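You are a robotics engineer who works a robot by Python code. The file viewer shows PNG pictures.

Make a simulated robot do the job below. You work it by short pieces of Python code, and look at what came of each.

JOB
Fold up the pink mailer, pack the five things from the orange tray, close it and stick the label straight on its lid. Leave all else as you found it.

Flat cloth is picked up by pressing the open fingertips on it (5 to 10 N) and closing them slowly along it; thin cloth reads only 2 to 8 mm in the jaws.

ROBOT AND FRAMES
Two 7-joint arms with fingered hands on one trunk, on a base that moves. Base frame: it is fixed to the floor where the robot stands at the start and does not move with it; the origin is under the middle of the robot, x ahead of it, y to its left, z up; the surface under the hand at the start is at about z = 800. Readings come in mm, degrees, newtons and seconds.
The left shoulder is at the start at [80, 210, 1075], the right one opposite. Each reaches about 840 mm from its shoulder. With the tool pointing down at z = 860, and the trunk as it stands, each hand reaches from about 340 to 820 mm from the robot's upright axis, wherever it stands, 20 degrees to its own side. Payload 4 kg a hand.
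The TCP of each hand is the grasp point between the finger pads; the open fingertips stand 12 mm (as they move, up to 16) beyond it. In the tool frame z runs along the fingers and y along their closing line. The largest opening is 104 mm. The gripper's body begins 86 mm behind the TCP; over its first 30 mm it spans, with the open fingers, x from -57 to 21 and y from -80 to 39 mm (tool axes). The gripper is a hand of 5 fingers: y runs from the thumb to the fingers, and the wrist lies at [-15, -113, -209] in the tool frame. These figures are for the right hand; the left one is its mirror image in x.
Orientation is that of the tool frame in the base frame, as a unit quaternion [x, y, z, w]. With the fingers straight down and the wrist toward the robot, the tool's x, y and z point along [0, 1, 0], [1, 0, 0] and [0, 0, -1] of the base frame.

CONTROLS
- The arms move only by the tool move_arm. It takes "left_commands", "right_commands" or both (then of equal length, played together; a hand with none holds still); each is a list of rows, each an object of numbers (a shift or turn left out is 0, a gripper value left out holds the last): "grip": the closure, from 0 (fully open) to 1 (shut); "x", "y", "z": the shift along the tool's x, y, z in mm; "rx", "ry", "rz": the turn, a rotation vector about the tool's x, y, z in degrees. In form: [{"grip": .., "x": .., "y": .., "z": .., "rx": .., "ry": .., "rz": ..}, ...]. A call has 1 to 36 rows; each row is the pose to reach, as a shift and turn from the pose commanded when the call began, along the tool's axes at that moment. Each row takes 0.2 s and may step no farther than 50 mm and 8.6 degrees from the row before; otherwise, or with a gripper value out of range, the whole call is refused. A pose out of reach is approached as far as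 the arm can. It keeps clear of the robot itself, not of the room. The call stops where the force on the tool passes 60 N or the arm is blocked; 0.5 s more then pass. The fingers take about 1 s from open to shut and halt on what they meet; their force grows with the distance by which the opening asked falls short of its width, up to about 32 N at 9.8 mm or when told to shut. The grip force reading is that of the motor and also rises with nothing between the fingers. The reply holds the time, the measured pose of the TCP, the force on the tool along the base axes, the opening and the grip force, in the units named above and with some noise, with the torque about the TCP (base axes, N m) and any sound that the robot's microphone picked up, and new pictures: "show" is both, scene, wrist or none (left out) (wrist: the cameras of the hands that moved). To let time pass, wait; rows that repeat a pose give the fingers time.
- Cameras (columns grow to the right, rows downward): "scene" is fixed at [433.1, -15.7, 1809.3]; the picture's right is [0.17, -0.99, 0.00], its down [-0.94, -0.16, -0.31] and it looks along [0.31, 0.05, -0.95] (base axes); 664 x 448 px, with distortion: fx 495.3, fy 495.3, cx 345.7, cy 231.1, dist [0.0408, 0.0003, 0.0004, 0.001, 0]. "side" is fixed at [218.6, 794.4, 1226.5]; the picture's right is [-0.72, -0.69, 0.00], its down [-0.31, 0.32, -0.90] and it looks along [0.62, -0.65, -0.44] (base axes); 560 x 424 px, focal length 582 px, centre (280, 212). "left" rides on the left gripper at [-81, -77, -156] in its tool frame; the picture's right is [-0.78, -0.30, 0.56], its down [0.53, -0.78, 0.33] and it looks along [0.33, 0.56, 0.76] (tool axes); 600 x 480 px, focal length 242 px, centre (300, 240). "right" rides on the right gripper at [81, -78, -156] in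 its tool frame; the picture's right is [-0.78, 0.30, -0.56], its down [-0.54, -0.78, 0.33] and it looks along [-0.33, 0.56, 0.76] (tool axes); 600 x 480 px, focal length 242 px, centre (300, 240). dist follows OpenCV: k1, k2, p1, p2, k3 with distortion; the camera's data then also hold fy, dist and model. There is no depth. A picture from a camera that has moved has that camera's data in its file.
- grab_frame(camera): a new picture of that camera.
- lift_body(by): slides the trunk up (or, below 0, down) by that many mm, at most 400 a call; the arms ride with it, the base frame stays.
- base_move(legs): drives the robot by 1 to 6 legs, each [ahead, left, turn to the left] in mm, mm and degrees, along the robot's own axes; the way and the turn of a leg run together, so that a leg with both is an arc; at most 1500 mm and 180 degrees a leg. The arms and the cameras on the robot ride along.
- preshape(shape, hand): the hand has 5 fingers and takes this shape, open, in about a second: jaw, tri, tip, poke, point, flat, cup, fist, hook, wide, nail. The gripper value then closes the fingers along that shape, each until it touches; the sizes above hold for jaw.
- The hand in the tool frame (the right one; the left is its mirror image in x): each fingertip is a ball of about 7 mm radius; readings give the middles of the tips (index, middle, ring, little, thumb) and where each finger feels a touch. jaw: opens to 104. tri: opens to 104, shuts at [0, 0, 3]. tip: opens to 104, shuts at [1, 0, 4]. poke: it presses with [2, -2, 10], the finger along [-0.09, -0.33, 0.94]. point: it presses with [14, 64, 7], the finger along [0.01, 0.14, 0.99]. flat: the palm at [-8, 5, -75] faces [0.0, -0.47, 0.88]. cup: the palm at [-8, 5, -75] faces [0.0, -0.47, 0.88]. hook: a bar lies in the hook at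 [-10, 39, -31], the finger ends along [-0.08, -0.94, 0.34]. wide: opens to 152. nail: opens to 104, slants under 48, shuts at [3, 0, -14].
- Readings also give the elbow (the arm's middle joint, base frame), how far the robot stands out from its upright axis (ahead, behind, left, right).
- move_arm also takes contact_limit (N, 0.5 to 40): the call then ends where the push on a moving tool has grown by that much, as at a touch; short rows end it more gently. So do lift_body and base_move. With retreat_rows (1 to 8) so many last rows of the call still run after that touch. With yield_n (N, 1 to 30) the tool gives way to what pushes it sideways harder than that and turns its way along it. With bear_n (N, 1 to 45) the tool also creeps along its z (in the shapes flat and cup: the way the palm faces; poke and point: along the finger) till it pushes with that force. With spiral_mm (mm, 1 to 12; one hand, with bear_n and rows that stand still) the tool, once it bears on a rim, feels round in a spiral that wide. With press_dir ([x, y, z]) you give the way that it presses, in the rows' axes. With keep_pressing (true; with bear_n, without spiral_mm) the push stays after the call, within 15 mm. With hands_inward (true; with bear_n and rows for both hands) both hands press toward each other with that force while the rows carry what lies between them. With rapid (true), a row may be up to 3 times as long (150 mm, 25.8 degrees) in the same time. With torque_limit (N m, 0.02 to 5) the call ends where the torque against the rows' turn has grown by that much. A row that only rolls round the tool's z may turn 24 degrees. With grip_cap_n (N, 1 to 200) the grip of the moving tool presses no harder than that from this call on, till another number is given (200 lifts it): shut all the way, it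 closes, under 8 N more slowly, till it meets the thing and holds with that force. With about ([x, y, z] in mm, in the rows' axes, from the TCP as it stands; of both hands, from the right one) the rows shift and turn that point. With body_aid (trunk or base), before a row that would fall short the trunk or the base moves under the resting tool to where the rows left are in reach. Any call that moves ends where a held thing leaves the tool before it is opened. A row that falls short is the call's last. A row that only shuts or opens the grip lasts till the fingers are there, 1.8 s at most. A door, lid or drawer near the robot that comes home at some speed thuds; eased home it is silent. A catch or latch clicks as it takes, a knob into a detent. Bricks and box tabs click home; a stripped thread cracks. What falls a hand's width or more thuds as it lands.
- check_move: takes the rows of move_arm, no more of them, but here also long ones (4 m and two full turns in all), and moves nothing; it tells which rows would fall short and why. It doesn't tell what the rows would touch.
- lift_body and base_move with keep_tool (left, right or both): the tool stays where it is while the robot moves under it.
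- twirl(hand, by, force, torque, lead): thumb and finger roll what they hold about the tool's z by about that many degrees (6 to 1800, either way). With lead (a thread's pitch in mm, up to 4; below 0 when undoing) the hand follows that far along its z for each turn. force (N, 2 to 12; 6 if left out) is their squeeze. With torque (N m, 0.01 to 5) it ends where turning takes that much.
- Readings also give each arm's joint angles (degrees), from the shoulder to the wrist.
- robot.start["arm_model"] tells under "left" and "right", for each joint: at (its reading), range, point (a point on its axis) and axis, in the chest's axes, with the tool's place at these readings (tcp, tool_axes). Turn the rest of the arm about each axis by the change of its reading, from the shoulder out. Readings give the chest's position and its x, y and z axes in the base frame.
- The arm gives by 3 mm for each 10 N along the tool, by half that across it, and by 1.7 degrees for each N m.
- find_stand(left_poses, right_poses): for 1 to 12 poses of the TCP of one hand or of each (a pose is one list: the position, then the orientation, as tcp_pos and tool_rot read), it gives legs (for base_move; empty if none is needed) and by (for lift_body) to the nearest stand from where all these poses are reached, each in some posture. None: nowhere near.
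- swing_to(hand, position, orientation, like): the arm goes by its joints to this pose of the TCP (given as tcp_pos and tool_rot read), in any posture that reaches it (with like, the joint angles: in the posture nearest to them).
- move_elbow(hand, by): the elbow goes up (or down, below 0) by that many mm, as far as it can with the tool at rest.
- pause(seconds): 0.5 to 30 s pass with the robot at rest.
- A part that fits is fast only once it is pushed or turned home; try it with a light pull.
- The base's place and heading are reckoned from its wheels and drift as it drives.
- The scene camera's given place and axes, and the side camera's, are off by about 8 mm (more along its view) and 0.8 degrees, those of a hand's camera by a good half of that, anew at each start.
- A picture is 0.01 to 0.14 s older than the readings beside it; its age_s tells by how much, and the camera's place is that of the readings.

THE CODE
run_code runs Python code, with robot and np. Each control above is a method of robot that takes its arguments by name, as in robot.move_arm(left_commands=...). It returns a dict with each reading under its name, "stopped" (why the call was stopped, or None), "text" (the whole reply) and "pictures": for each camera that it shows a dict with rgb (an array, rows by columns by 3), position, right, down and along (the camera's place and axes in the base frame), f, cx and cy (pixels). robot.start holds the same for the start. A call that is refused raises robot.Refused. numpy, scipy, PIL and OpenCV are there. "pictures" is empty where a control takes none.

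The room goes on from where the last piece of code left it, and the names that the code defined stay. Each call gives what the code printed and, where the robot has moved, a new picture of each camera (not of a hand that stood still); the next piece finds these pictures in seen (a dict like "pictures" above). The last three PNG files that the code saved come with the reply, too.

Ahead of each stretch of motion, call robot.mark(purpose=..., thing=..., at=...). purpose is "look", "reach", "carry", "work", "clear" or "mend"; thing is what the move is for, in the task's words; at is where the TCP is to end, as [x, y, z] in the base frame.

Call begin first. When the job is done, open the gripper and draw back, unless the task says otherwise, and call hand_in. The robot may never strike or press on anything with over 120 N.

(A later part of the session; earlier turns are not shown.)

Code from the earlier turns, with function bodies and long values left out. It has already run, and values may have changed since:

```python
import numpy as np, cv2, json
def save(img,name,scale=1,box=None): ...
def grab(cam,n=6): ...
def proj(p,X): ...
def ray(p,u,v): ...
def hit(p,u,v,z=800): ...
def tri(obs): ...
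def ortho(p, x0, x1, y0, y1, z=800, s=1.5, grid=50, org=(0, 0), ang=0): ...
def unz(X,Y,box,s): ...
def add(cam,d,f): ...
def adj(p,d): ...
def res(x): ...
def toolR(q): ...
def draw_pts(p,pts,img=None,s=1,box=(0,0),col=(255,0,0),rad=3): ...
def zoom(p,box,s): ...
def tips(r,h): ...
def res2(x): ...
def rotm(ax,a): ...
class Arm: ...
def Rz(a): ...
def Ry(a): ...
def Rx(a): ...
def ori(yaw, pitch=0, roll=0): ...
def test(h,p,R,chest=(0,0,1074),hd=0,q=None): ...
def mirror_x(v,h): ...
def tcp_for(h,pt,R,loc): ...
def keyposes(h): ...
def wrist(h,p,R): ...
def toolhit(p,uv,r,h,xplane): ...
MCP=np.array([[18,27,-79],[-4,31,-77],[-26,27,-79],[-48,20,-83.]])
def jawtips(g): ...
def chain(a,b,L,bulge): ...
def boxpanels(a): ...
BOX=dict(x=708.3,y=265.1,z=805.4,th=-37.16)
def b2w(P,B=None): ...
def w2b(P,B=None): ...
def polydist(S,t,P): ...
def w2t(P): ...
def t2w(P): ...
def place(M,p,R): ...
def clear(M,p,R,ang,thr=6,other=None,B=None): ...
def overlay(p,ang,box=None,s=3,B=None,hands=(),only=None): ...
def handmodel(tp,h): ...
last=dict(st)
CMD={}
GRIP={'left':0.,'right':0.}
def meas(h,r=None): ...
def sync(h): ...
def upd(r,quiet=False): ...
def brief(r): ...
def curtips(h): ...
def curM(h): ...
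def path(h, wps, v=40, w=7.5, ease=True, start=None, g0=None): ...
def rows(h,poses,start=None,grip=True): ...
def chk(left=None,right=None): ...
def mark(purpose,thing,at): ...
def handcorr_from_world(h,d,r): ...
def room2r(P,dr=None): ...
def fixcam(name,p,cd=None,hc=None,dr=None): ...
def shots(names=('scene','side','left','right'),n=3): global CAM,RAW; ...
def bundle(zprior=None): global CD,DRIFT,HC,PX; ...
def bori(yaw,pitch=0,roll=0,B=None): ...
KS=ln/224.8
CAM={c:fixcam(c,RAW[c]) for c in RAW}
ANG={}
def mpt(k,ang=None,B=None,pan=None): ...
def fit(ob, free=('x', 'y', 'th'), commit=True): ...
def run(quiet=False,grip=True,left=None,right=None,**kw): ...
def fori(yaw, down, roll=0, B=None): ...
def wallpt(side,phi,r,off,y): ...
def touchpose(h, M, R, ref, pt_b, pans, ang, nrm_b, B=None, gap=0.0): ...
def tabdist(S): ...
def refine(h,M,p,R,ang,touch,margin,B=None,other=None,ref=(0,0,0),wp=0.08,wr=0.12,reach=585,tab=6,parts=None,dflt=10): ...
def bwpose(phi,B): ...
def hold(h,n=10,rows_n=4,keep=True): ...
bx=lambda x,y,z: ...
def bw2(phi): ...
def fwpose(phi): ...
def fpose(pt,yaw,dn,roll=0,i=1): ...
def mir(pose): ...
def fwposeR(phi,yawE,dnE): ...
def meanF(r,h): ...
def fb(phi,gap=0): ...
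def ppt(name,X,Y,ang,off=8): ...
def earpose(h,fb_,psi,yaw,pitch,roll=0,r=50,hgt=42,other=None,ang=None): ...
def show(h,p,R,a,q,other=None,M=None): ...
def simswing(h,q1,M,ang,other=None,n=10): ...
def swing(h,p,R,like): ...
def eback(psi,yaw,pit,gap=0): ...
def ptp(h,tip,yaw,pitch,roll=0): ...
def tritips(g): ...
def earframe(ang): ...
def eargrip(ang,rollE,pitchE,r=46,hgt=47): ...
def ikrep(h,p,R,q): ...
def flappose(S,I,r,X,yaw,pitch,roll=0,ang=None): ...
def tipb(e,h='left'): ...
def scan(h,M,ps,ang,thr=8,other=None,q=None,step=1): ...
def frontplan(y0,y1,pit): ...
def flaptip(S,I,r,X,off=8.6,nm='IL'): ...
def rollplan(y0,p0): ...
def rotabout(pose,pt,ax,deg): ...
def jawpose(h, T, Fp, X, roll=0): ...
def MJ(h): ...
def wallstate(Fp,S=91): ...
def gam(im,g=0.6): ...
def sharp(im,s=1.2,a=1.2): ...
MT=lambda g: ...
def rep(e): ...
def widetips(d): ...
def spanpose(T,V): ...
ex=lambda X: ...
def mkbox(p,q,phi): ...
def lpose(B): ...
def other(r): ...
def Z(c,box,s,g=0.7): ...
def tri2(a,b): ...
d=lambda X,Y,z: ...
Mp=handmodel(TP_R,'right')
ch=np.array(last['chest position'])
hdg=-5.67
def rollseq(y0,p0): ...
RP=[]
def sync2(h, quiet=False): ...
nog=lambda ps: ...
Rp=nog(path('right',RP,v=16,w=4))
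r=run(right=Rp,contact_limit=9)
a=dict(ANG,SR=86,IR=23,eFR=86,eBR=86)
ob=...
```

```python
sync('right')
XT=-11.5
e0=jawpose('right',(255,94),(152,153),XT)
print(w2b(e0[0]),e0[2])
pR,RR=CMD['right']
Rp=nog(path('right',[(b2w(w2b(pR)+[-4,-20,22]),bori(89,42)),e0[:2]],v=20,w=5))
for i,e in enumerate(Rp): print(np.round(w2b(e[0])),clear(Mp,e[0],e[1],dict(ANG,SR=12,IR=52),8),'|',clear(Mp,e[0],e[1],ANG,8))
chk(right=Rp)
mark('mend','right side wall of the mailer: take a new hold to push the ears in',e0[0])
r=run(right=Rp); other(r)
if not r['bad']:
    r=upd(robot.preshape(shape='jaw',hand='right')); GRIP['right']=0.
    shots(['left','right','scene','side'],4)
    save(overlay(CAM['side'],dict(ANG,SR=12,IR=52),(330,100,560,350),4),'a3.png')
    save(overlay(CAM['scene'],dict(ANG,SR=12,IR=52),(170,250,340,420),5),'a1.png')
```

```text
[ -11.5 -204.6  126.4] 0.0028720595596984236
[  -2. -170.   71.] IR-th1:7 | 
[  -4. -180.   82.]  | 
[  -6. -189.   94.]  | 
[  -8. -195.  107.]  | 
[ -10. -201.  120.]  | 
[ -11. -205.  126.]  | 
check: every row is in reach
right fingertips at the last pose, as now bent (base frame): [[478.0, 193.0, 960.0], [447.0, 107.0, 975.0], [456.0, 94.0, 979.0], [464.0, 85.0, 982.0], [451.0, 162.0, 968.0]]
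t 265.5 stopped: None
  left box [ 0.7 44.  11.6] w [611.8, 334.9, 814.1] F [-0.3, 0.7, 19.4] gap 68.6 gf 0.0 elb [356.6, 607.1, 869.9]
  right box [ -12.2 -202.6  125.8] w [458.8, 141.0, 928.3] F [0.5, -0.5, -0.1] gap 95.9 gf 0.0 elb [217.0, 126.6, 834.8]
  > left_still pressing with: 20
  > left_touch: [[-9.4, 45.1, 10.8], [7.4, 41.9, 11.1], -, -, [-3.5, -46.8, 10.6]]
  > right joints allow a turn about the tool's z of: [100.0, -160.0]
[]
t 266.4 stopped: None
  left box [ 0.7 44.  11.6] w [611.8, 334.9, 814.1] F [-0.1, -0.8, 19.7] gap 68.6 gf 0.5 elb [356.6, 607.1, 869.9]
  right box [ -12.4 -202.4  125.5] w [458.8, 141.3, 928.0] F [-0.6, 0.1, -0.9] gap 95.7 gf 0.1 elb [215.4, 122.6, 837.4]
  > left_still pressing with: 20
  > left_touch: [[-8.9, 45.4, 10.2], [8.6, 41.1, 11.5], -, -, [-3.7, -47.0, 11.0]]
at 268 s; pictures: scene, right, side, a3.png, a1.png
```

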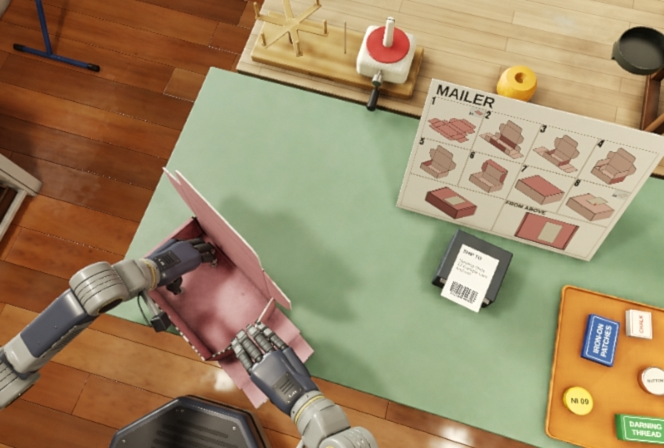

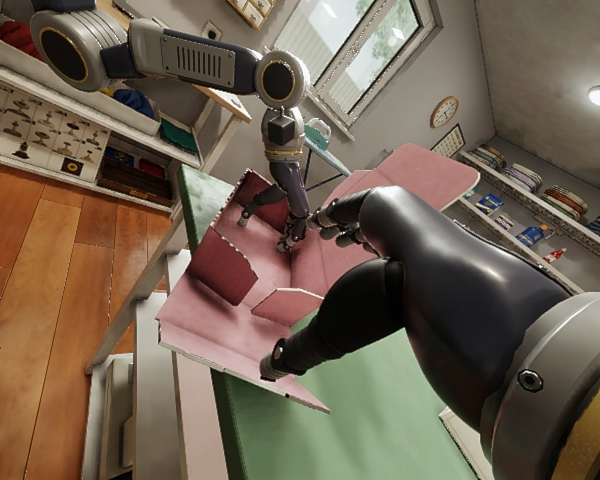

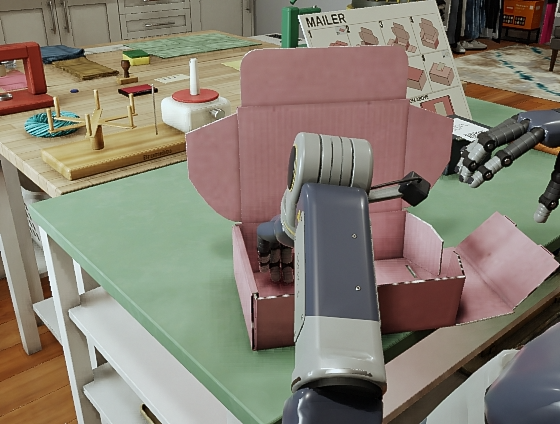

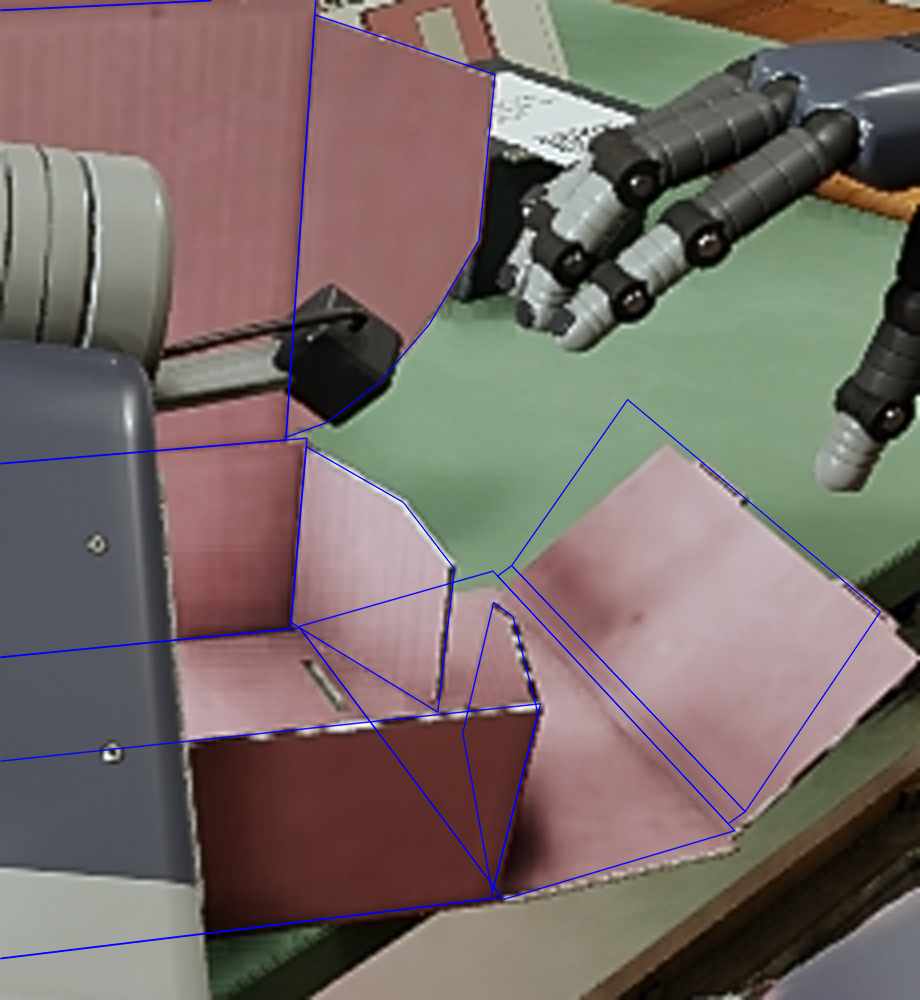

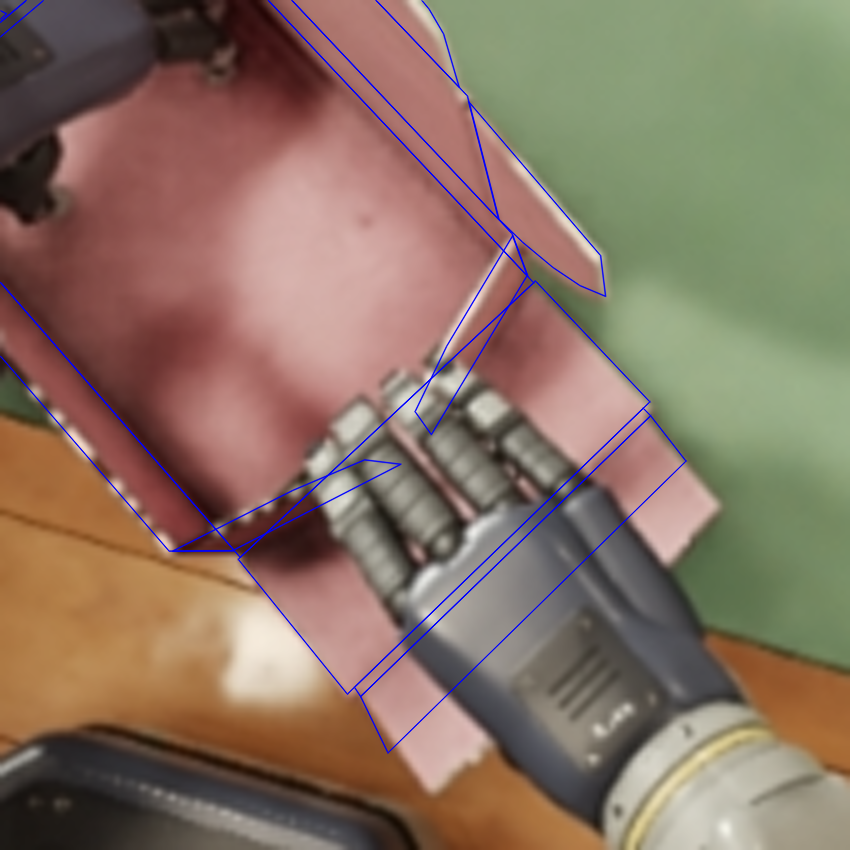

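```python
ob=[('side',(330,100,560,350),4,dict(oRF=(733,850),iRF=(918,660),iRB=(668,445))),
    ('scene',(170,250,340,420),5,dict(iRF=(436,795),iRB=(721,507),oRB=(651,403)))]
ANG.update(SR=8,IR=42); fit(ob,free=('SR','IR'),commit=True)
def thumb_at(S,I,r,off=8.4):
    pt,n=ppt('IR',0,-(197+r/KS),dict(ANG,SR=S,IR=I),off); return np.array([-pt[1],pt[2]])
def ear_e(Yf): return float(np.degrees(np.arccos(np.clip((Yf-8.2-117.8)/68,-1,1))))
K=[] # T,F,S,I
K.append(((257,70),(156,122),ANG['SR'],ANG['IR']))
K.append(((246,45),(160,90),9,46))
K.append(((226,30),(160,62),10,51))
K.append((thumb_at(12,56,13),(154,46),12,56))
K.append((thumb_at(20,58,12),(143,48),20,58))
K.append((thumb_at(30,60,11),(133,50),30,60))
K.append((thumb_at(42,62,10),(126,54),42,62))
SLh=place(curM('left'),*meas('left'))
q=np.array(last['right_joint angles']); KP=[]
for T,Fp,S,I in K:
    e=jawpose('right',T,Fp,XT); KP.append(e); ee=max(72,ear_e(Fp[0])) if Fp[1]<66 else 72
    a=dict(ANG,SR=S,IR=I,eFR=ee,eBR=ee)
    q,er,ea,P=test('right',e[0],e[1],ch,hdg,q)
    print(np.round(T),Fp,'S',S,'e',round(ee),'pitch',round(np.degrees(np.arctan2(Fp[1]-T[1],T[0]-Fp[0]))),'g',round(e[2],2),np.round(q).astype(int),er,clear(MJ('right')(e[2]),e[0],e[1],a,5,SLh))
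```

```text
{'SR': 6.6, 'IR': 40.7} res {}
[257  70] (156, 122) S 6.6423551330901285 e 72 pitch 27 g 0.05 [  65   20  -28  111   82 -107  -55] 0.0 IR-th3:3
[246  45] (160, 90) S 9 e 72 pitch 28 g 0.21 [  74   17  -39  109   80 -103  -61] 0.0 IR-th2:3
[226  30] (160, 62) S 10 e 72 pitch 26 g 0.44 [  74   15  -42  108   76 -101  -64] 0.0 IR-th2:4
[211.  28.] (154, 46) S 12 e 72 pitch 18 g 0.57 [ 75  19 -52 110  71 -98 -57] 0.0 eFR-ff2:1 eBR-rf2:-0 IR-th1:-5
[205.  40.] (143, 48) S 20 e 76 pitch 8 g 0.54 [ 77  36 -68 112  72 -89 -42] 0.0 eFR-ff2:-8 eBR-rf3:-8 IR-th1:-6
[197.  53.] (133, 50) S 30 e 84 pitch -3 g 0.53 [ 70  57 -79 112  77 -80 -26] 0.0 eFR-ff3:-7 eBR-rf3:-6 IR-th1:-5
[184.  67.] (126, 54) S 42 e 90 pitch -12 g 0.58 [ 60  73 -84 109  81 -77 -14] 0.0 eFR-ff3:-7 eBR-rf3:-7 IR-th3:-1
at 268 s; pictures: none, as the robot has not moved
```

```python
def dpan(M,p,R,a,names):
    S=place(M,p,R); S[:,:3]=w2b(S[:,:3]); pan=boxpanels(a); out=[]
    for n in names:
        d=polydist(S,*pan[n]); out.append((d.min(),M[1][d.argmin()]))
    return out
def ear_push(e,nm):
    M=MJ('right')(e[2])
    for ee in np.arange(125,71,-1.):
        d,w=dpan(M,e[0],e[1],dict(ANG,**{nm:ee}),[nm])[0]
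        if d<0: return ee,w
    return 72,round(d)
K=[((258,68),(158,122),6.6,41),((246,44),(164,90),9,46),((226,29),(163,64),10,51),
   (thumb_at(12,58,13),(157,49),12,58),(thumb_at(18,60,12),(146,50),18,60),(thumb_at(28,62,11),(139,52),28,62),(thumb_at(42,64,10),(134,57),42,64)]
KP=[]
for T,Fp,S,I in K:
    e=jawpose('right',T,Fp,XT); KP.append(e)
    print(np.round(T),Fp,'S',S,'pitch',round(np.degrees(np.arctan2(Fp[1]-T[1],T[0]-Fp[0]))),'g',round(e[2],2),ear_push(e,'eFR'),ear_push(e,'eBR'),[(round(d),w) for d,w in dpan(MJ('right')(e[2]),e[0],e[1],dict(ANG,SR=S,IR=I),['IR','SR','wR'])])
# on to the upright wall, the fingers opening over the ears
K2=[(thumb_at(54,64,8),(105,84),54,64),(thumb_at(68,64,5),(62,104),68,64),((133,78),(30,122),82,64),((131.5,66),(36,134),89,62)]
KP2=[]
for T,Fp,S,I in K2:
    e=jawpose('right',T,Fp,XT+min(1,(S-42)/45)*12); KP2.append(e)
    print(np.round(T),Fp,'S',S,'pitch',round(np.degrees(np.arctan2(Fp[1]-T[1],T[0]-Fp[0]))),'g',round(e[2],2),clear(MJ('right')(e[2]),e[0],e[1],dict(ANG,SR=S,IR=I,eFR=86,eBR=86),6,SLh))
Rp=path('right',KP,v=20,w=5,g0=0.)
chk(right=Rp+path('right',KP2,v=20,w=5,start=KP[-1][:2],g0=KP[-1][2]))
```

```text
[258  68] (158, 122) S 6.6 pitch 28 g 0.05 (72, 51) (72, 55) [(3, np.str_('th3')), (80, np.str_('th3')), (51, np.str_('lf2'))]
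[246  44] (164, 90) S 9 pitch 29 g 0.24 (72, 28) (72, 31) [(4, np.str_('th2')), (54, np.str_('th3')), (50, np.str_('lf2'))]
[226  29] (163, 64) S 10 pitch 29 g 0.45 (72, 14) (72, 16) [(7, np.str_('th2')), (28, np.str_('th3')), (50, np.str_('lf1'))]
[210.  29.] (157, 49) S 12 pitch 21 g 0.6 (72, 5) (72, 5) [(-1, np.str_('th3')), (14, np.str_('th3')), (45, np.str_('lf1'))]
[206.  37.] (146, 50) S 18 pitch 12 g 0.55 (np.float64(78.0), np.str_('ff2')) (np.float64(78.0), np.str_('rf3')) [(-1, np.str_('th1')), (13, np.str_('th3')), (41, np.str_('palm'))]
[198.  51.] (139, 52) S 28 pitch 1 g 0.58 (np.float64(87.0), np.str_('ff2')) (np.float64(88.0), np.str_('rf2')) [(-1, np.str_('th3')), (12, np.str_('th3')), (41, np.str_('palm'))]
[183.  67.] (134, 57) S 42 pitch -11 g 0.66 (np.float64(95.0), np.str_('ff2')) (np.float64(96.0), np.str_('rf2')) [(-1, np.str_('th3')), (12, np.str_('th3')), (41, np.str_('palm'))]
[169.  77.] (105, 84) S 54 pitch 7 g 0.53 PR-th3:4 IR-th3:-0
[151.  83.] (62, 104) S 68 pitch 13 g 0.27 PR-th3:2 IR-th3:-0
[133  78] (30, 122) S 82 pitch 23 g 0.07 SR-th3:-2 PR-th3:-5 IR-th3:-5
[132.  66.] (36, 134) S 89 pitch 35 g 0.02 eBR-th3:5 SR-th3:0 PR-th3:2
check: every row is in reach
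right fingertips at the last pose, as now bent (base frame): [[561.0, 275.0, 937.0], [575.0, 266.0, 936.0], [587.0, 255.0, 939.0], [593.0, 236.0, 954.0], [510.0, 193.0, 869.0]]
at 270 s; pictures: scene, side
```

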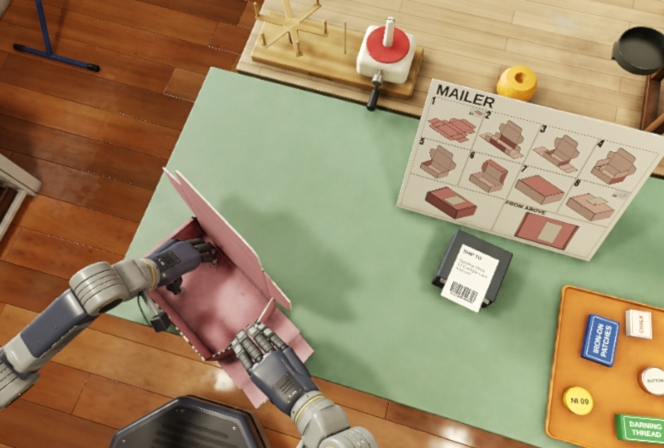

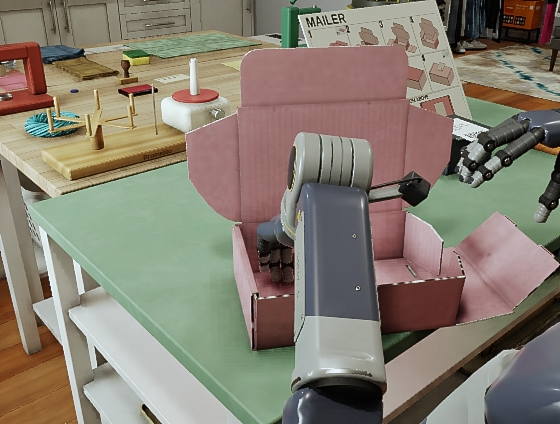

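```python
def spanF(T,Fp,d):
    T=np.array(T,float); v=np.array(Fp,float)-T; return T+v/np.linalg.norm(v)*d
KP=[jawpose('right',T,Fp,XT) for T,Fp,S,I in K[:3]]+[jawpose('right',T,spanF(T,Fp,59),XT) for T,Fp,S,I in K[3:]]
sync2('right',True)
Rp=path('right',KP[:4],v=22,w=5,g0=0.)
mark('reach','right ears and side wall of the mailer',Rp[-1][0])
r=run(right=Rp,grip_cap_n=12); other(r)
print(np.round([w2b(t) for t in tips(last,'right')]))
if not r['bad']:
    Rp=nog(path('right',KP[4:],v=10,w=5))
    mark('work','right ears and side wall of the mailer: push the ears in and raise the wall',Rp[-1][0])
    r=run(right=Rp,contact_limit=14); other(r)
    print(np.round([w2b(t) for t in tips(last,'right')]))
shots(['left','right','scene','side'],4)
a=dict(ANG,SR=42,IR=64,eFR=100,eBR=100)
save(overlay(CAM['side'],a,(330,100,560,350),4),'a3.png')
```

```text
t 273.9 stopped: None
  left box [ 0.6 44.  11.6] w [611.7, 334.9, 814.1] F [-0.3, 0.1, 19.3] gap 68.6 gf 0.7 elb [353.8, 606.5, 873.5]
  right box [ -12.  -186.2   39.6] w [468.4, 154.3, 842.1] F [-0.8, -1.7, 0.7] gap 66.6 gf 5.3 elb [183.5, 154.8, 827.1]
  > left_still pressing with: 20
  > left_touch: [[-8.4, 44.7, 11.2], [7.3, 42.1, 11.7], -, -, [-3.7, -46.7, 10.2]]
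  > right_touch: [-, -, -, -, [3.3, -33.0, -44.3]]
  > right joints allow a turn about the tool's z of: [120.0, -160.0]
[]
[[ -18. -158.   47.]
 [  -2. -156.   46.]
 [  15. -160.   50.]
 [  30. -163.   61.]
 [ -11. -227.   20.]]
t 276.2 stopped: None
  left box [ 0.6 44.  11.6] w [611.7, 334.9, 814.1] F [0.8, 0.5, 20.5] gap 68.7 gf 0.5 elb [353.8, 606.5, 873.5]
  right box [ -12.2 -155.3   60.2] w [486.1, 179.6, 862.7] F [-1.5, -1.4, -0.7] gap 26.5 gf 1.0 elb [258.9, 76.2, 866.9]
  > left_still pressing with: 20
  > left_touch: [[-9.6, 45.3, 11.2], [7.8, 41.4, 10.3], -, -, [-2.7, -47.1, 11.5]]
  > right_touch: [-, -, -, -, [0.0, -26.6, 3.2]]
  > right joints allow a turn about the tool's z of: [260.0, -170.0]
[]
[[ -18. -142.   55.]
 [  -2. -143.   54.]
 [  15. -147.   58.]
 [  31. -142.   70.]
 [ -12. -189.   64.]]
at 276 s; pictures: scene, right, side, a3.png
```

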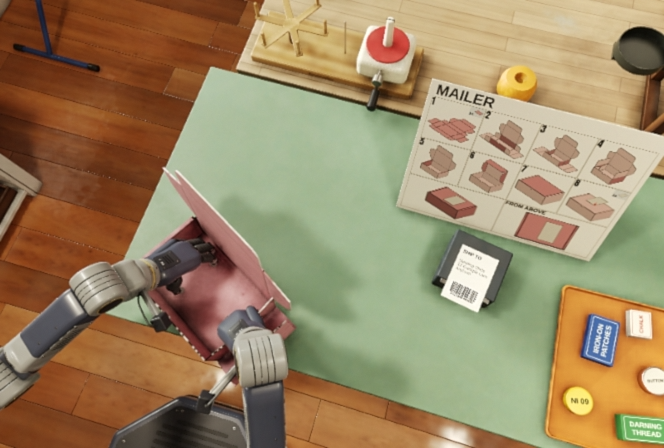

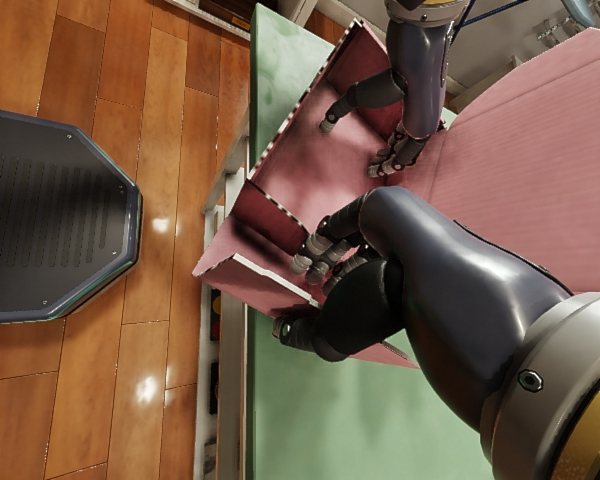

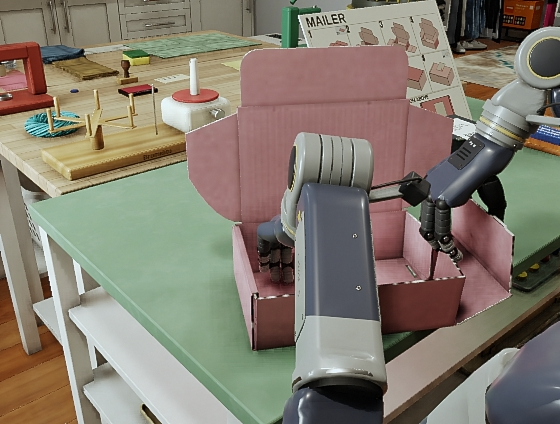

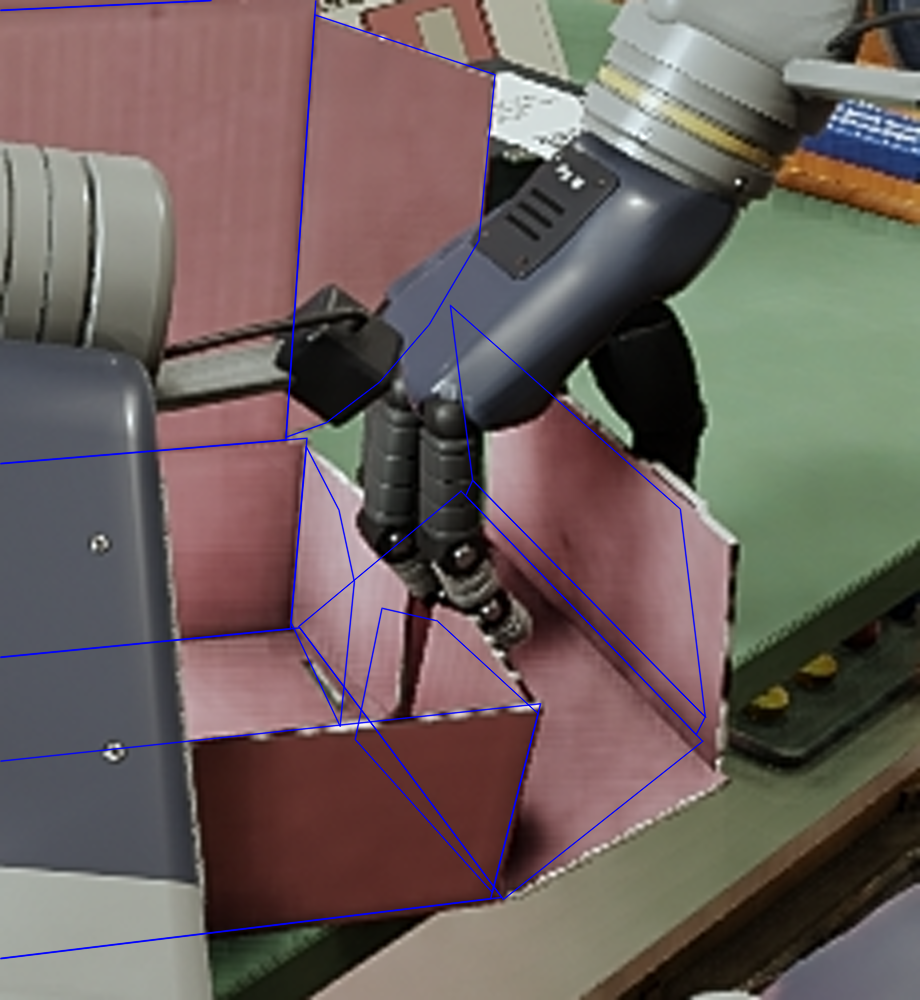

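```python
pR,RR=CMD['right']; eY=b2w([0,1,0])-b2w([0,0,0]); eX=b2w([1,0,0])-b2w([0,0,0])
Rp=nog(path('right',[(pR+eY*12+[0,0,4],RR),(pR+eY*25+[0,0,10],bori(90,-8))],v=8,w=5))
r=run(right=Rp,contact_limit=14); other(r)
print(np.round([w2b(t) for t in tips(last,'right')]))
shots(['left','right','scene','side'],4)
a=dict(ANG,SR=48,IR=70,eFR=95,eBR=95)
save(overlay(CAM['side'],a,(330,100,560,350),4),'a3.png')
```

```text
t 277.9 stopped: None
  left box [ 0.6 44.  11.6] w [611.7, 334.9, 814.1] F [-0.3, 0.5, 19.8] gap 68.8 gf 0.2 elb [352.4, 604.7, 870.7]
  right box [ -13.6 -132.2   70.4] w [498.3, 199.3, 872.9] F [-1.4, -2.8, 1.6] gap 27.5 gf 0.1 elb [266.0, 50.4, 879.4]
  > left_still pressing with: 20
  > left_touch: [[-8.8, 44.5, 10.7], [8.6, 41.6, 10.9], -, -, [-2.3, -47.6, 11.3]]
  > right_touch: [-, -, -, -, [-0.3, -31.7, 6.1]]
  > right joints allow a turn about the tool's z of: [60.0, -170.0]
[]
[[ -20. -119.   65.]
 [  -3. -119.   65.]
 [  14. -124.   69.]
 [  29. -119.   81.]
 [ -13. -170.   73.]]
at 278 s; pictures: scene, right, side, a3.png
```

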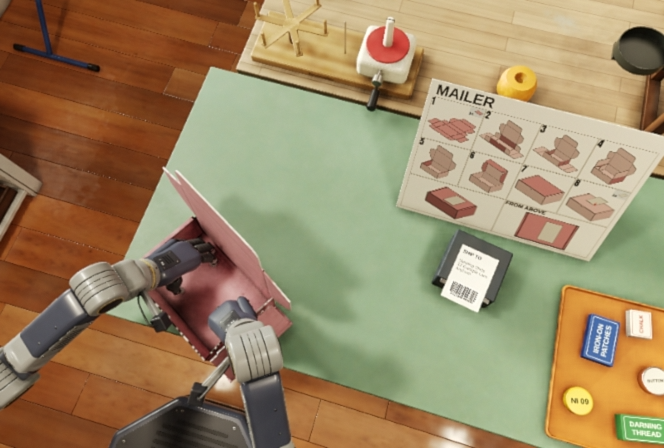

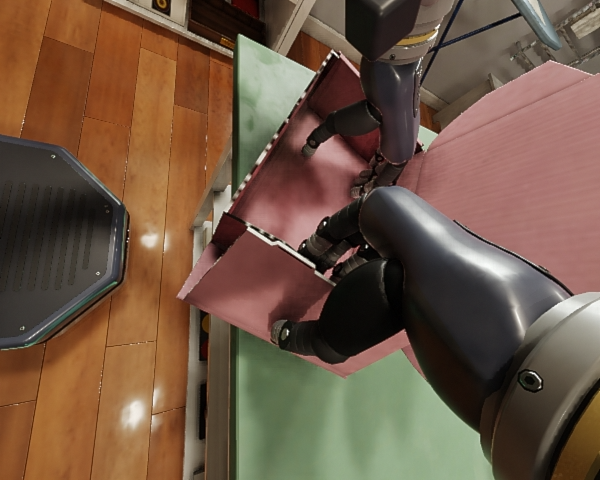

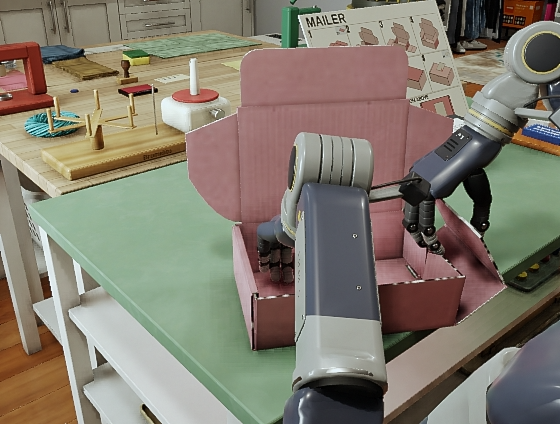

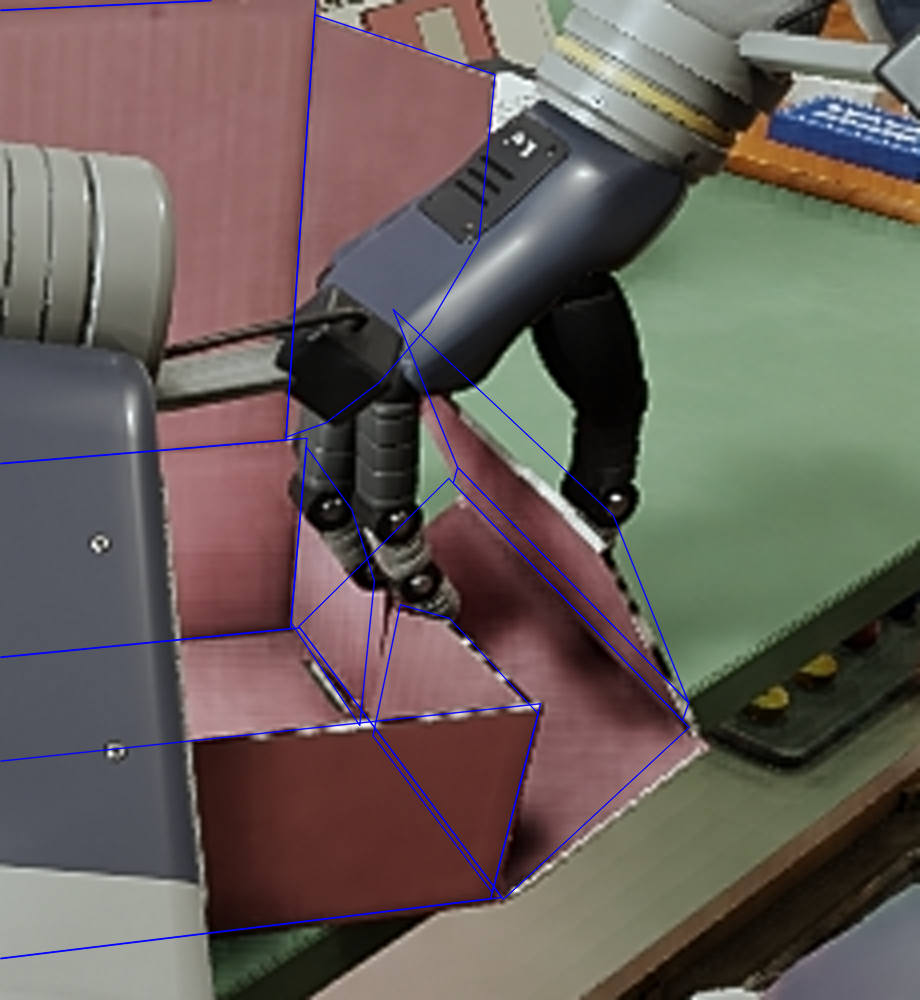

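```python
ob=[('side',(330,100,560,350),4,dict(oRF=(705,745),iRF=(604,549),oRB=(462,502),eRF=(388,598))),
    ('right',(0,0,600,480),1,dict(iRF=(247,227),oRF=(177,297),oRB=(345,377)))]
ANG.update(SR=40,IR=82,eFR=92,eBR=92); fit(ob,free=('SR','IR','eFR'),commit=True)
O=np.array([121.4,-1.]); Tn=np.array([170,73.]); rad=np.linalg.norm(Tn-O); a0=np.degrees(np.arctan2(*(Tn-O)[::-1]))
def circ(S,dr=0): a=np.radians(a0+S-ANG['SR']); return O+(rad+dr)*np.array([np.cos(a),np.sin(a)])
def FT(T,pitch,d=74): return np.array(T)+d*np.array([-np.cos(np.radians(pitch)),np.sin(np.radians(pitch))])
I0=ANG['IR']
K2=[(circ(49,1),3,66,-10,49,I0),(circ(58,1.5),9,74,-7,58,I0),(circ(72,2),16,74,-2,72,I0),(circ(86,2),27,74,3,86,I0)]
K3=[((118,93),15,74,7,88,72),((134,80),11,74,9,88,76),((132.8,58),20,73,9,89,88)]
SLh=place(curM('left'),*meas('left')); KP2=[]
for T,pitch,d,X,S,I in K2+K3:
    e=jawpose('right',T,FT(T,pitch,d),X); KP2.append(e)
    print(np.round(T),np.round(FT(T,pitch,d)),'S',S,'g',round(e[2],2),clear(MJ('right')(e[2]),e[0],e[1],dict(ANG,SR=S,IR=I,eFR=86,eBR=86),8,SLh))
chk(right=path('right',KP2,v=16,w=5,g0=0.58))
```

```text
{'SR': 41.6, 'IR': 83.9, 'eFR': 98.0} res {'si:oRB': (-0.1, -2.6), 'si:eRF': (0.2, 2.1), 'ri:oRB': (4.1, 4.1)}
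[160.  80.] [95. 83.] S 49 g 0.51 IR-th3:-3
[147.  85.] [74. 97.] S 58 g 0.43 IR-th3:-3
[126.  89.] [ 55. 110.] S 72 g 0.43 IR-th3:-2
[104.  88.] [ 38. 121.] S 86 g 0.43 IR-th3:-2
[118  93] [ 47. 112.] S 88 g 0.43 PR-th3:7 IR-mf3:3
[134  80] [61. 94.] S 88 g 0.43 SR-th3:3 PR-th3:3 IR-rf3:-7
[133.  58.] [64. 83.] S 89 g 0.44 eBR-th3:1 SR-th3:1 PR-th3:6 IR-mf3:-7
check: every row is in reach
right fingertips at the last pose, as now bent (base frame): [[536.0, 226.0, 874.0], [551.0, 217.0, 874.0], [560.0, 203.0, 876.0], [572.0, 192.0, 888.0], [513.0, 183.0, 857.0]]
at 278 s; pictures: scene, side
```

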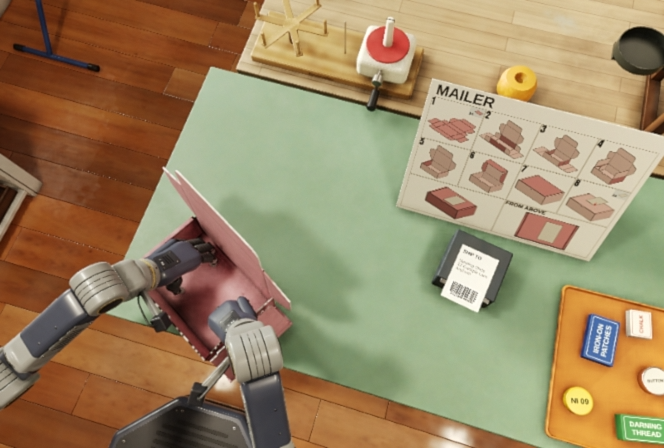

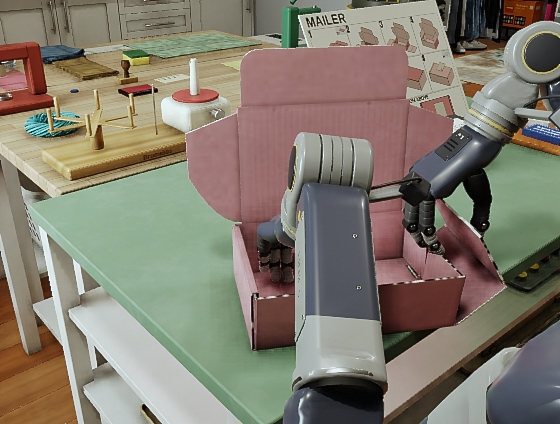

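```python
K2=[((153,80),2,64,-11),((141,85),9,74,-7),((122,88),16,74,-2),((103,87),27,74,3)]
KP2=[jawpose('right',T,FT(T,pitch,d),X) for T,pitch,d,X in K2]
GRIP['right']=0.577
Rp=path('right',KP2,v=12,w=5)
mark('work','right side wall of the mailer: fold it upright',Rp[-1][0])
r=run(right=Rp,contact_limit=14); other(r)
print(np.round([w2b(t) for t in tips(last,'right')]))
shots(['left','right','scene','side'],4)
a=dict(ANG,SR=86,IR=84,eFR=88,eBR=88)
save(overlay(CAM['side'],a,(330,100,560,350),4),'a3.png')
```

```text
t 281.1 stopped: None
  left box [ 0.5 44.  11.6] w [611.6, 335.0, 814.1] F [-0.8, -0.3, 19.6] gap 68.9 gf 0.2 elb [354.3, 604.4, 872.5]
  right box [  1.6 -74.5 106.3] w [544.0, 237.6, 908.8] F [-1.6, -0.5, 4.9] gap 58.6 gf 0.0 elb [218.8, 91.1, 845.3]
  > left_still pressing with: 20
  > left_touch: [[-8.4, 45.3, 11.2], [8.2, 42.0, 10.6], -, -, [-3.8, -47.4, 11.4]]
  > right_touch: [-, -, -, -, [2.9, -40.5, 11.8]]
  > right joints allow a turn about the tool's z of: [110.0, -160.0]
[]
[[  -4.  -41.  120.]
 [  13.  -40.  120.]
 [  30.  -42.  123.]
 [  44.  -45.  135.]
 [   1. -105.   88.]]
at 281 s; pictures: scene, right, side, a3.png
```

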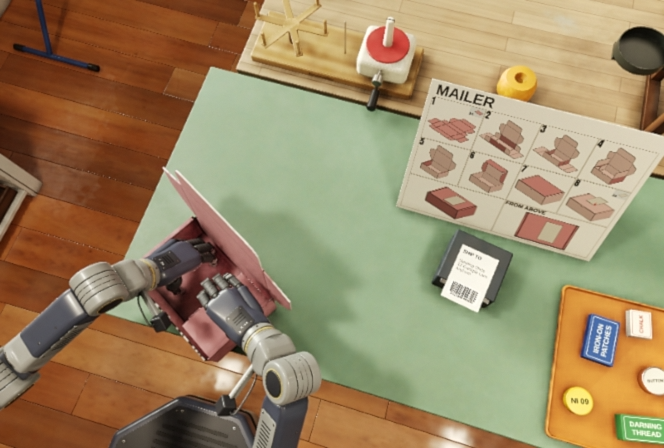

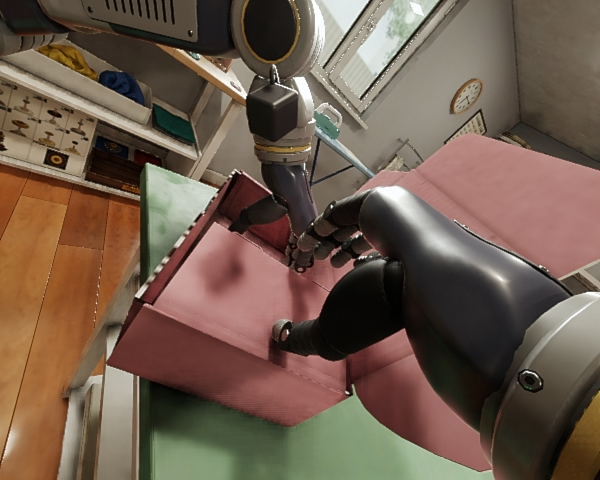

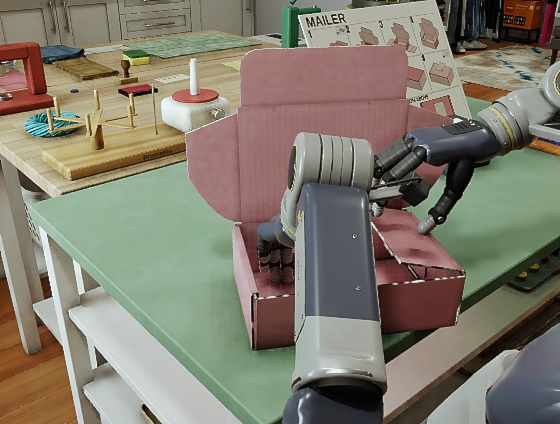

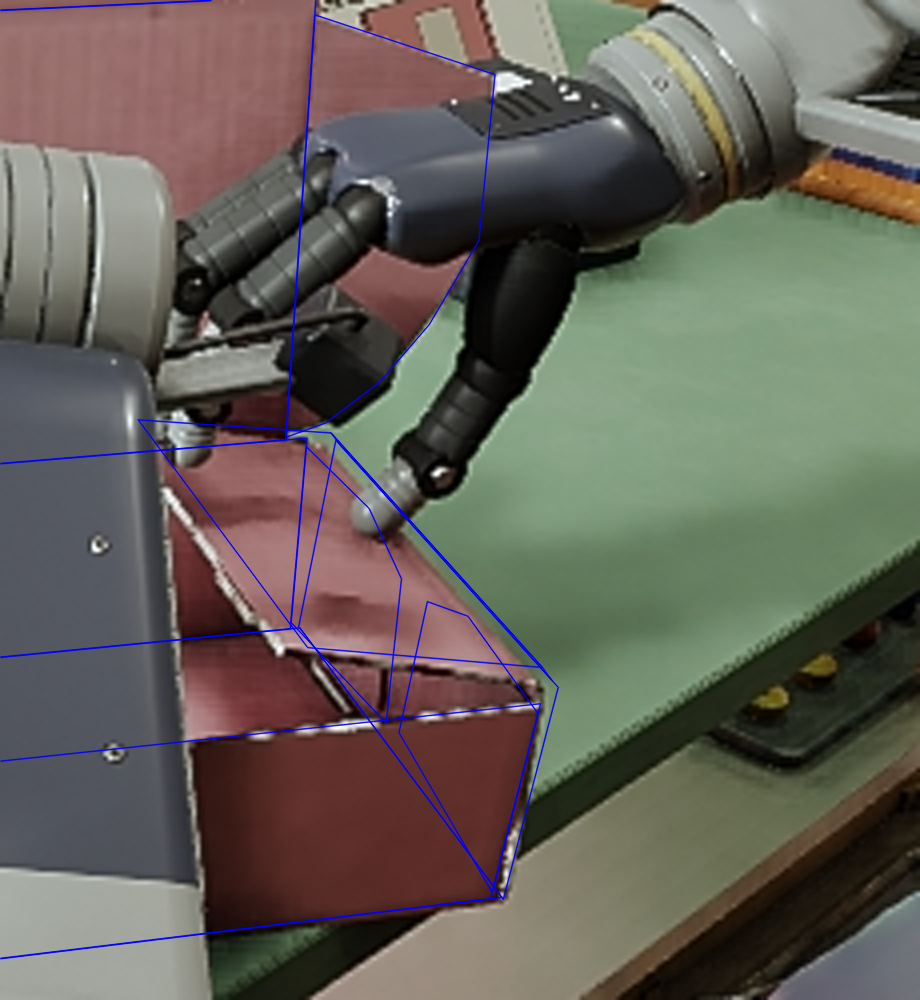

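```python
K3=[((118,94),(47,111),7),((131,88),(58,98),9),((135,74),(62,89),9),((132.6,57),(66,82),9)]
KP3=[jawpose('right',T,Fp,X) for T,Fp,X in K3]
print([round(e[2],2) for e in KP3])
KP3=[(p,R,0.44) for p,R,g in KP3]
Rp=nog(path('right',KP3,v=11,w=5))
mark('work','right inner wall of the mailer: roll it over the ears',Rp[-1][0])
r=run(right=Rp,contact_limit=14); other(r)
print(np.round([w2b(t) for t in tips(last,'right')]))
shots(['left','right','scene','side'],4)
a=dict(ANG,SR=89,IR=90,pR=70,eFR=88,eBR=88)
save(overlay(CAM['side'],a,(330,100,560,350),4),'a3.png')
save(overlay(CAM['right'],a,(90,150,400,460),3),'a2.png')
```

```text
[0.44, 0.44, 0.43, 0.46]
t 283.8 stopped: stopped in row 7 (right hand): the force on the tool changed by as much as was asked; the commanded pose now lies on the row's line, as far along as the tool got
  left box [ 0.5 44.  11.6] w [611.6, 335.0, 814.1] F [0.7, 1.4, 20.0] gap 69.1 gf 0.6 elb [353.1, 604.9, 868.3]
  right box [   6.7 -103.6   88.8] w [531.4, 210.9, 891.3] F [-1.9, -2.5, 7.3] gap 58.1 gf 0.1 elb [246.9, 61.7, 865.7]
  > left_still pressing with: 20
  > left_touch: [[-7.8, 45.4, 10.7], [8.2, 42.1, 11.1], -, -, [-3.0, -46.9, 10.8]]
  > right_touch: [-, -, -, -, [3.0, -41.8, 10.5]]
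  > right joints allow a turn about the tool's z of: [90.0, -160.0]
  > stopped in row 7 (right hand): the force on the tool changed by as much as was asked; the commanded pose now lies on the row's line, as far along as the tool got
["stopped in row 7 (right hand): the force on the tool changed by as much as was asked; the commanded pose now lies on the row's line, as far along as the tool got"]
[[   1.  -68.   92.]
 [  18.  -66.   92.]
 [  35.  -68.   96.]
 [  49.  -67.  108.]
 [   6. -140.   78.]]
at 284 s; pictures: scene, right, side, a3.png, a2.png
```

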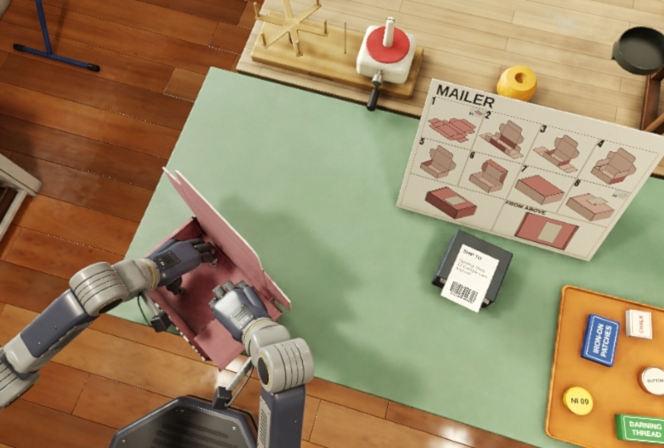

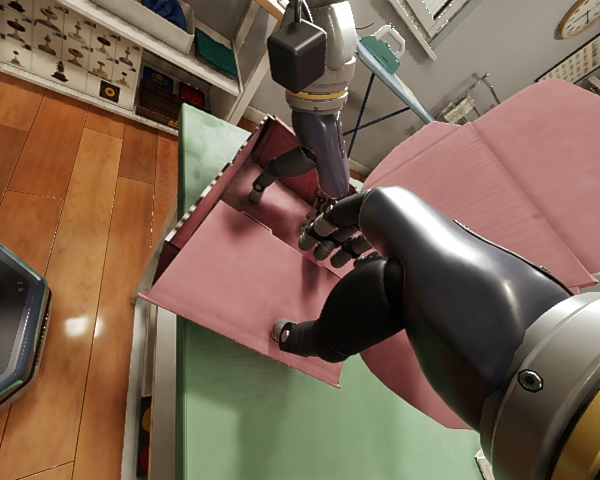

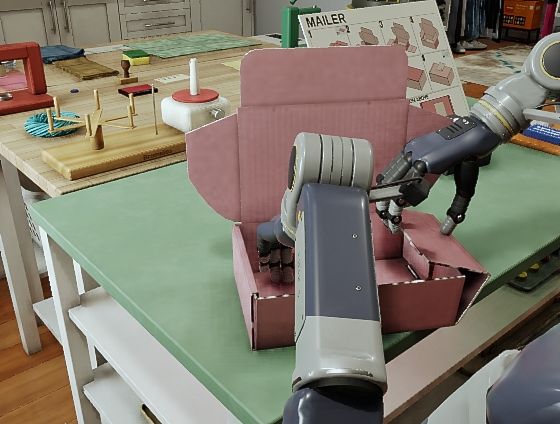

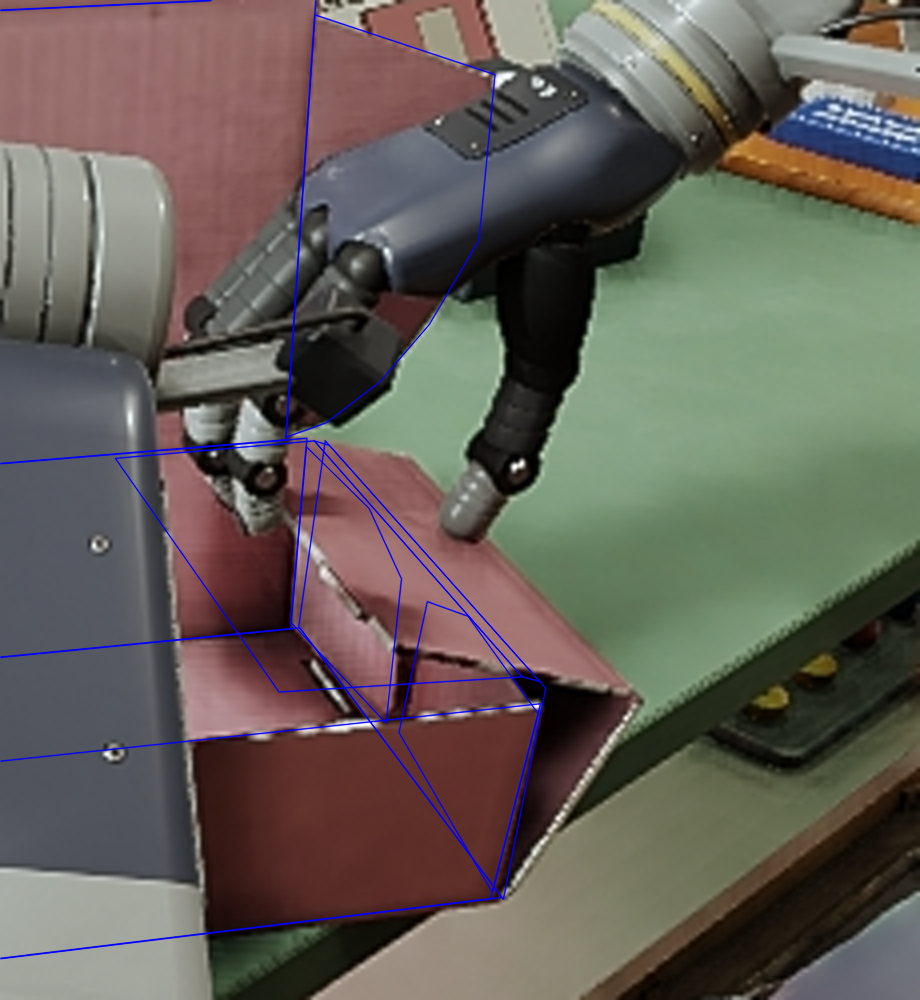

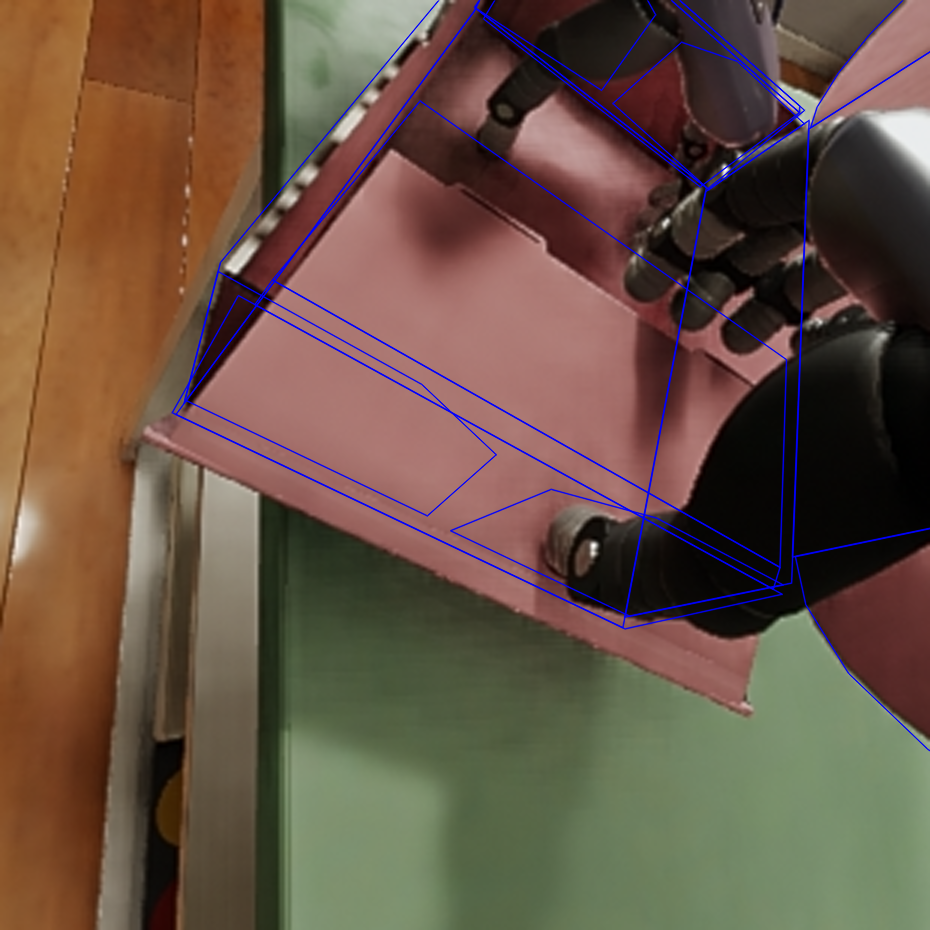

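```python
ob=[('side',(330,100,560,350),4,dict(oRF=(641,702),iRF=(397,648),oRB=(412,457))),
    ('right',(90,150,400,460),3,dict(iRF=(393,150),oRF=(145,432),oRB=(752,712)))]
ANG.update(SR=63,IR=105,pR=85,eFR=86,eBR=86); fit(ob,free=('SR','IR','pR'),commit=True)
for k in ('oRF','iRF'): print(k,np.round(w2b(mpt(k,ANG,BOX,boxpanels(ANG))),1))
sync2('right'); GRIP['right']=0.44
K4=[((140,77),(74,104)),((140,77),(102,96)),((140,77),(105,83)),((146,84),(105,82)),((172,82),(105,82)),((170,54),(105,83))]
KP4=[jawpose('right',T,Fp,8) for T,Fp in K4]
for e in KP4: print(round(e[2],2),clear(MJ('right')(e[2]),e[0],e[1],ANG,6))
chk(right=path('right',KP4,v=10,w=6))
```

```text
{'SR': 64.9, 'IR': 101.5, 'pR': 69.8} res {'si:oRB': (-1.9, -1.4), 'ri:iRF': (-3.1, -0.5), 'ri:oRF': (-2.9, -0.4)}
oRF [ -79.1 -152.6   66.5]
iRF [-72.5 -78.9  87.7]
right commanded - measured [ 1.8  0.5 -2.3]
0.46 PR-th3:2 IR-th3:-5
0.74 PR-th3:2 IR-th3:-5
0.8 PR-th3:2 IR-ff3:-8
0.75 PR-th3:5 IR-ff3:-7
0.5 IR-ff3:-7
0.46 IR-mf3:-8
check: every row is in reach
right fingertips at the last pose, as now bent (base frame): [[527.0, 213.0, 885.0], [542.0, 204.0, 886.0], [555.0, 193.0, 889.0], [565.0, 182.0, 901.0], [494.0, 156.0, 856.0]]
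at 284 s; pictures: scene, side
```

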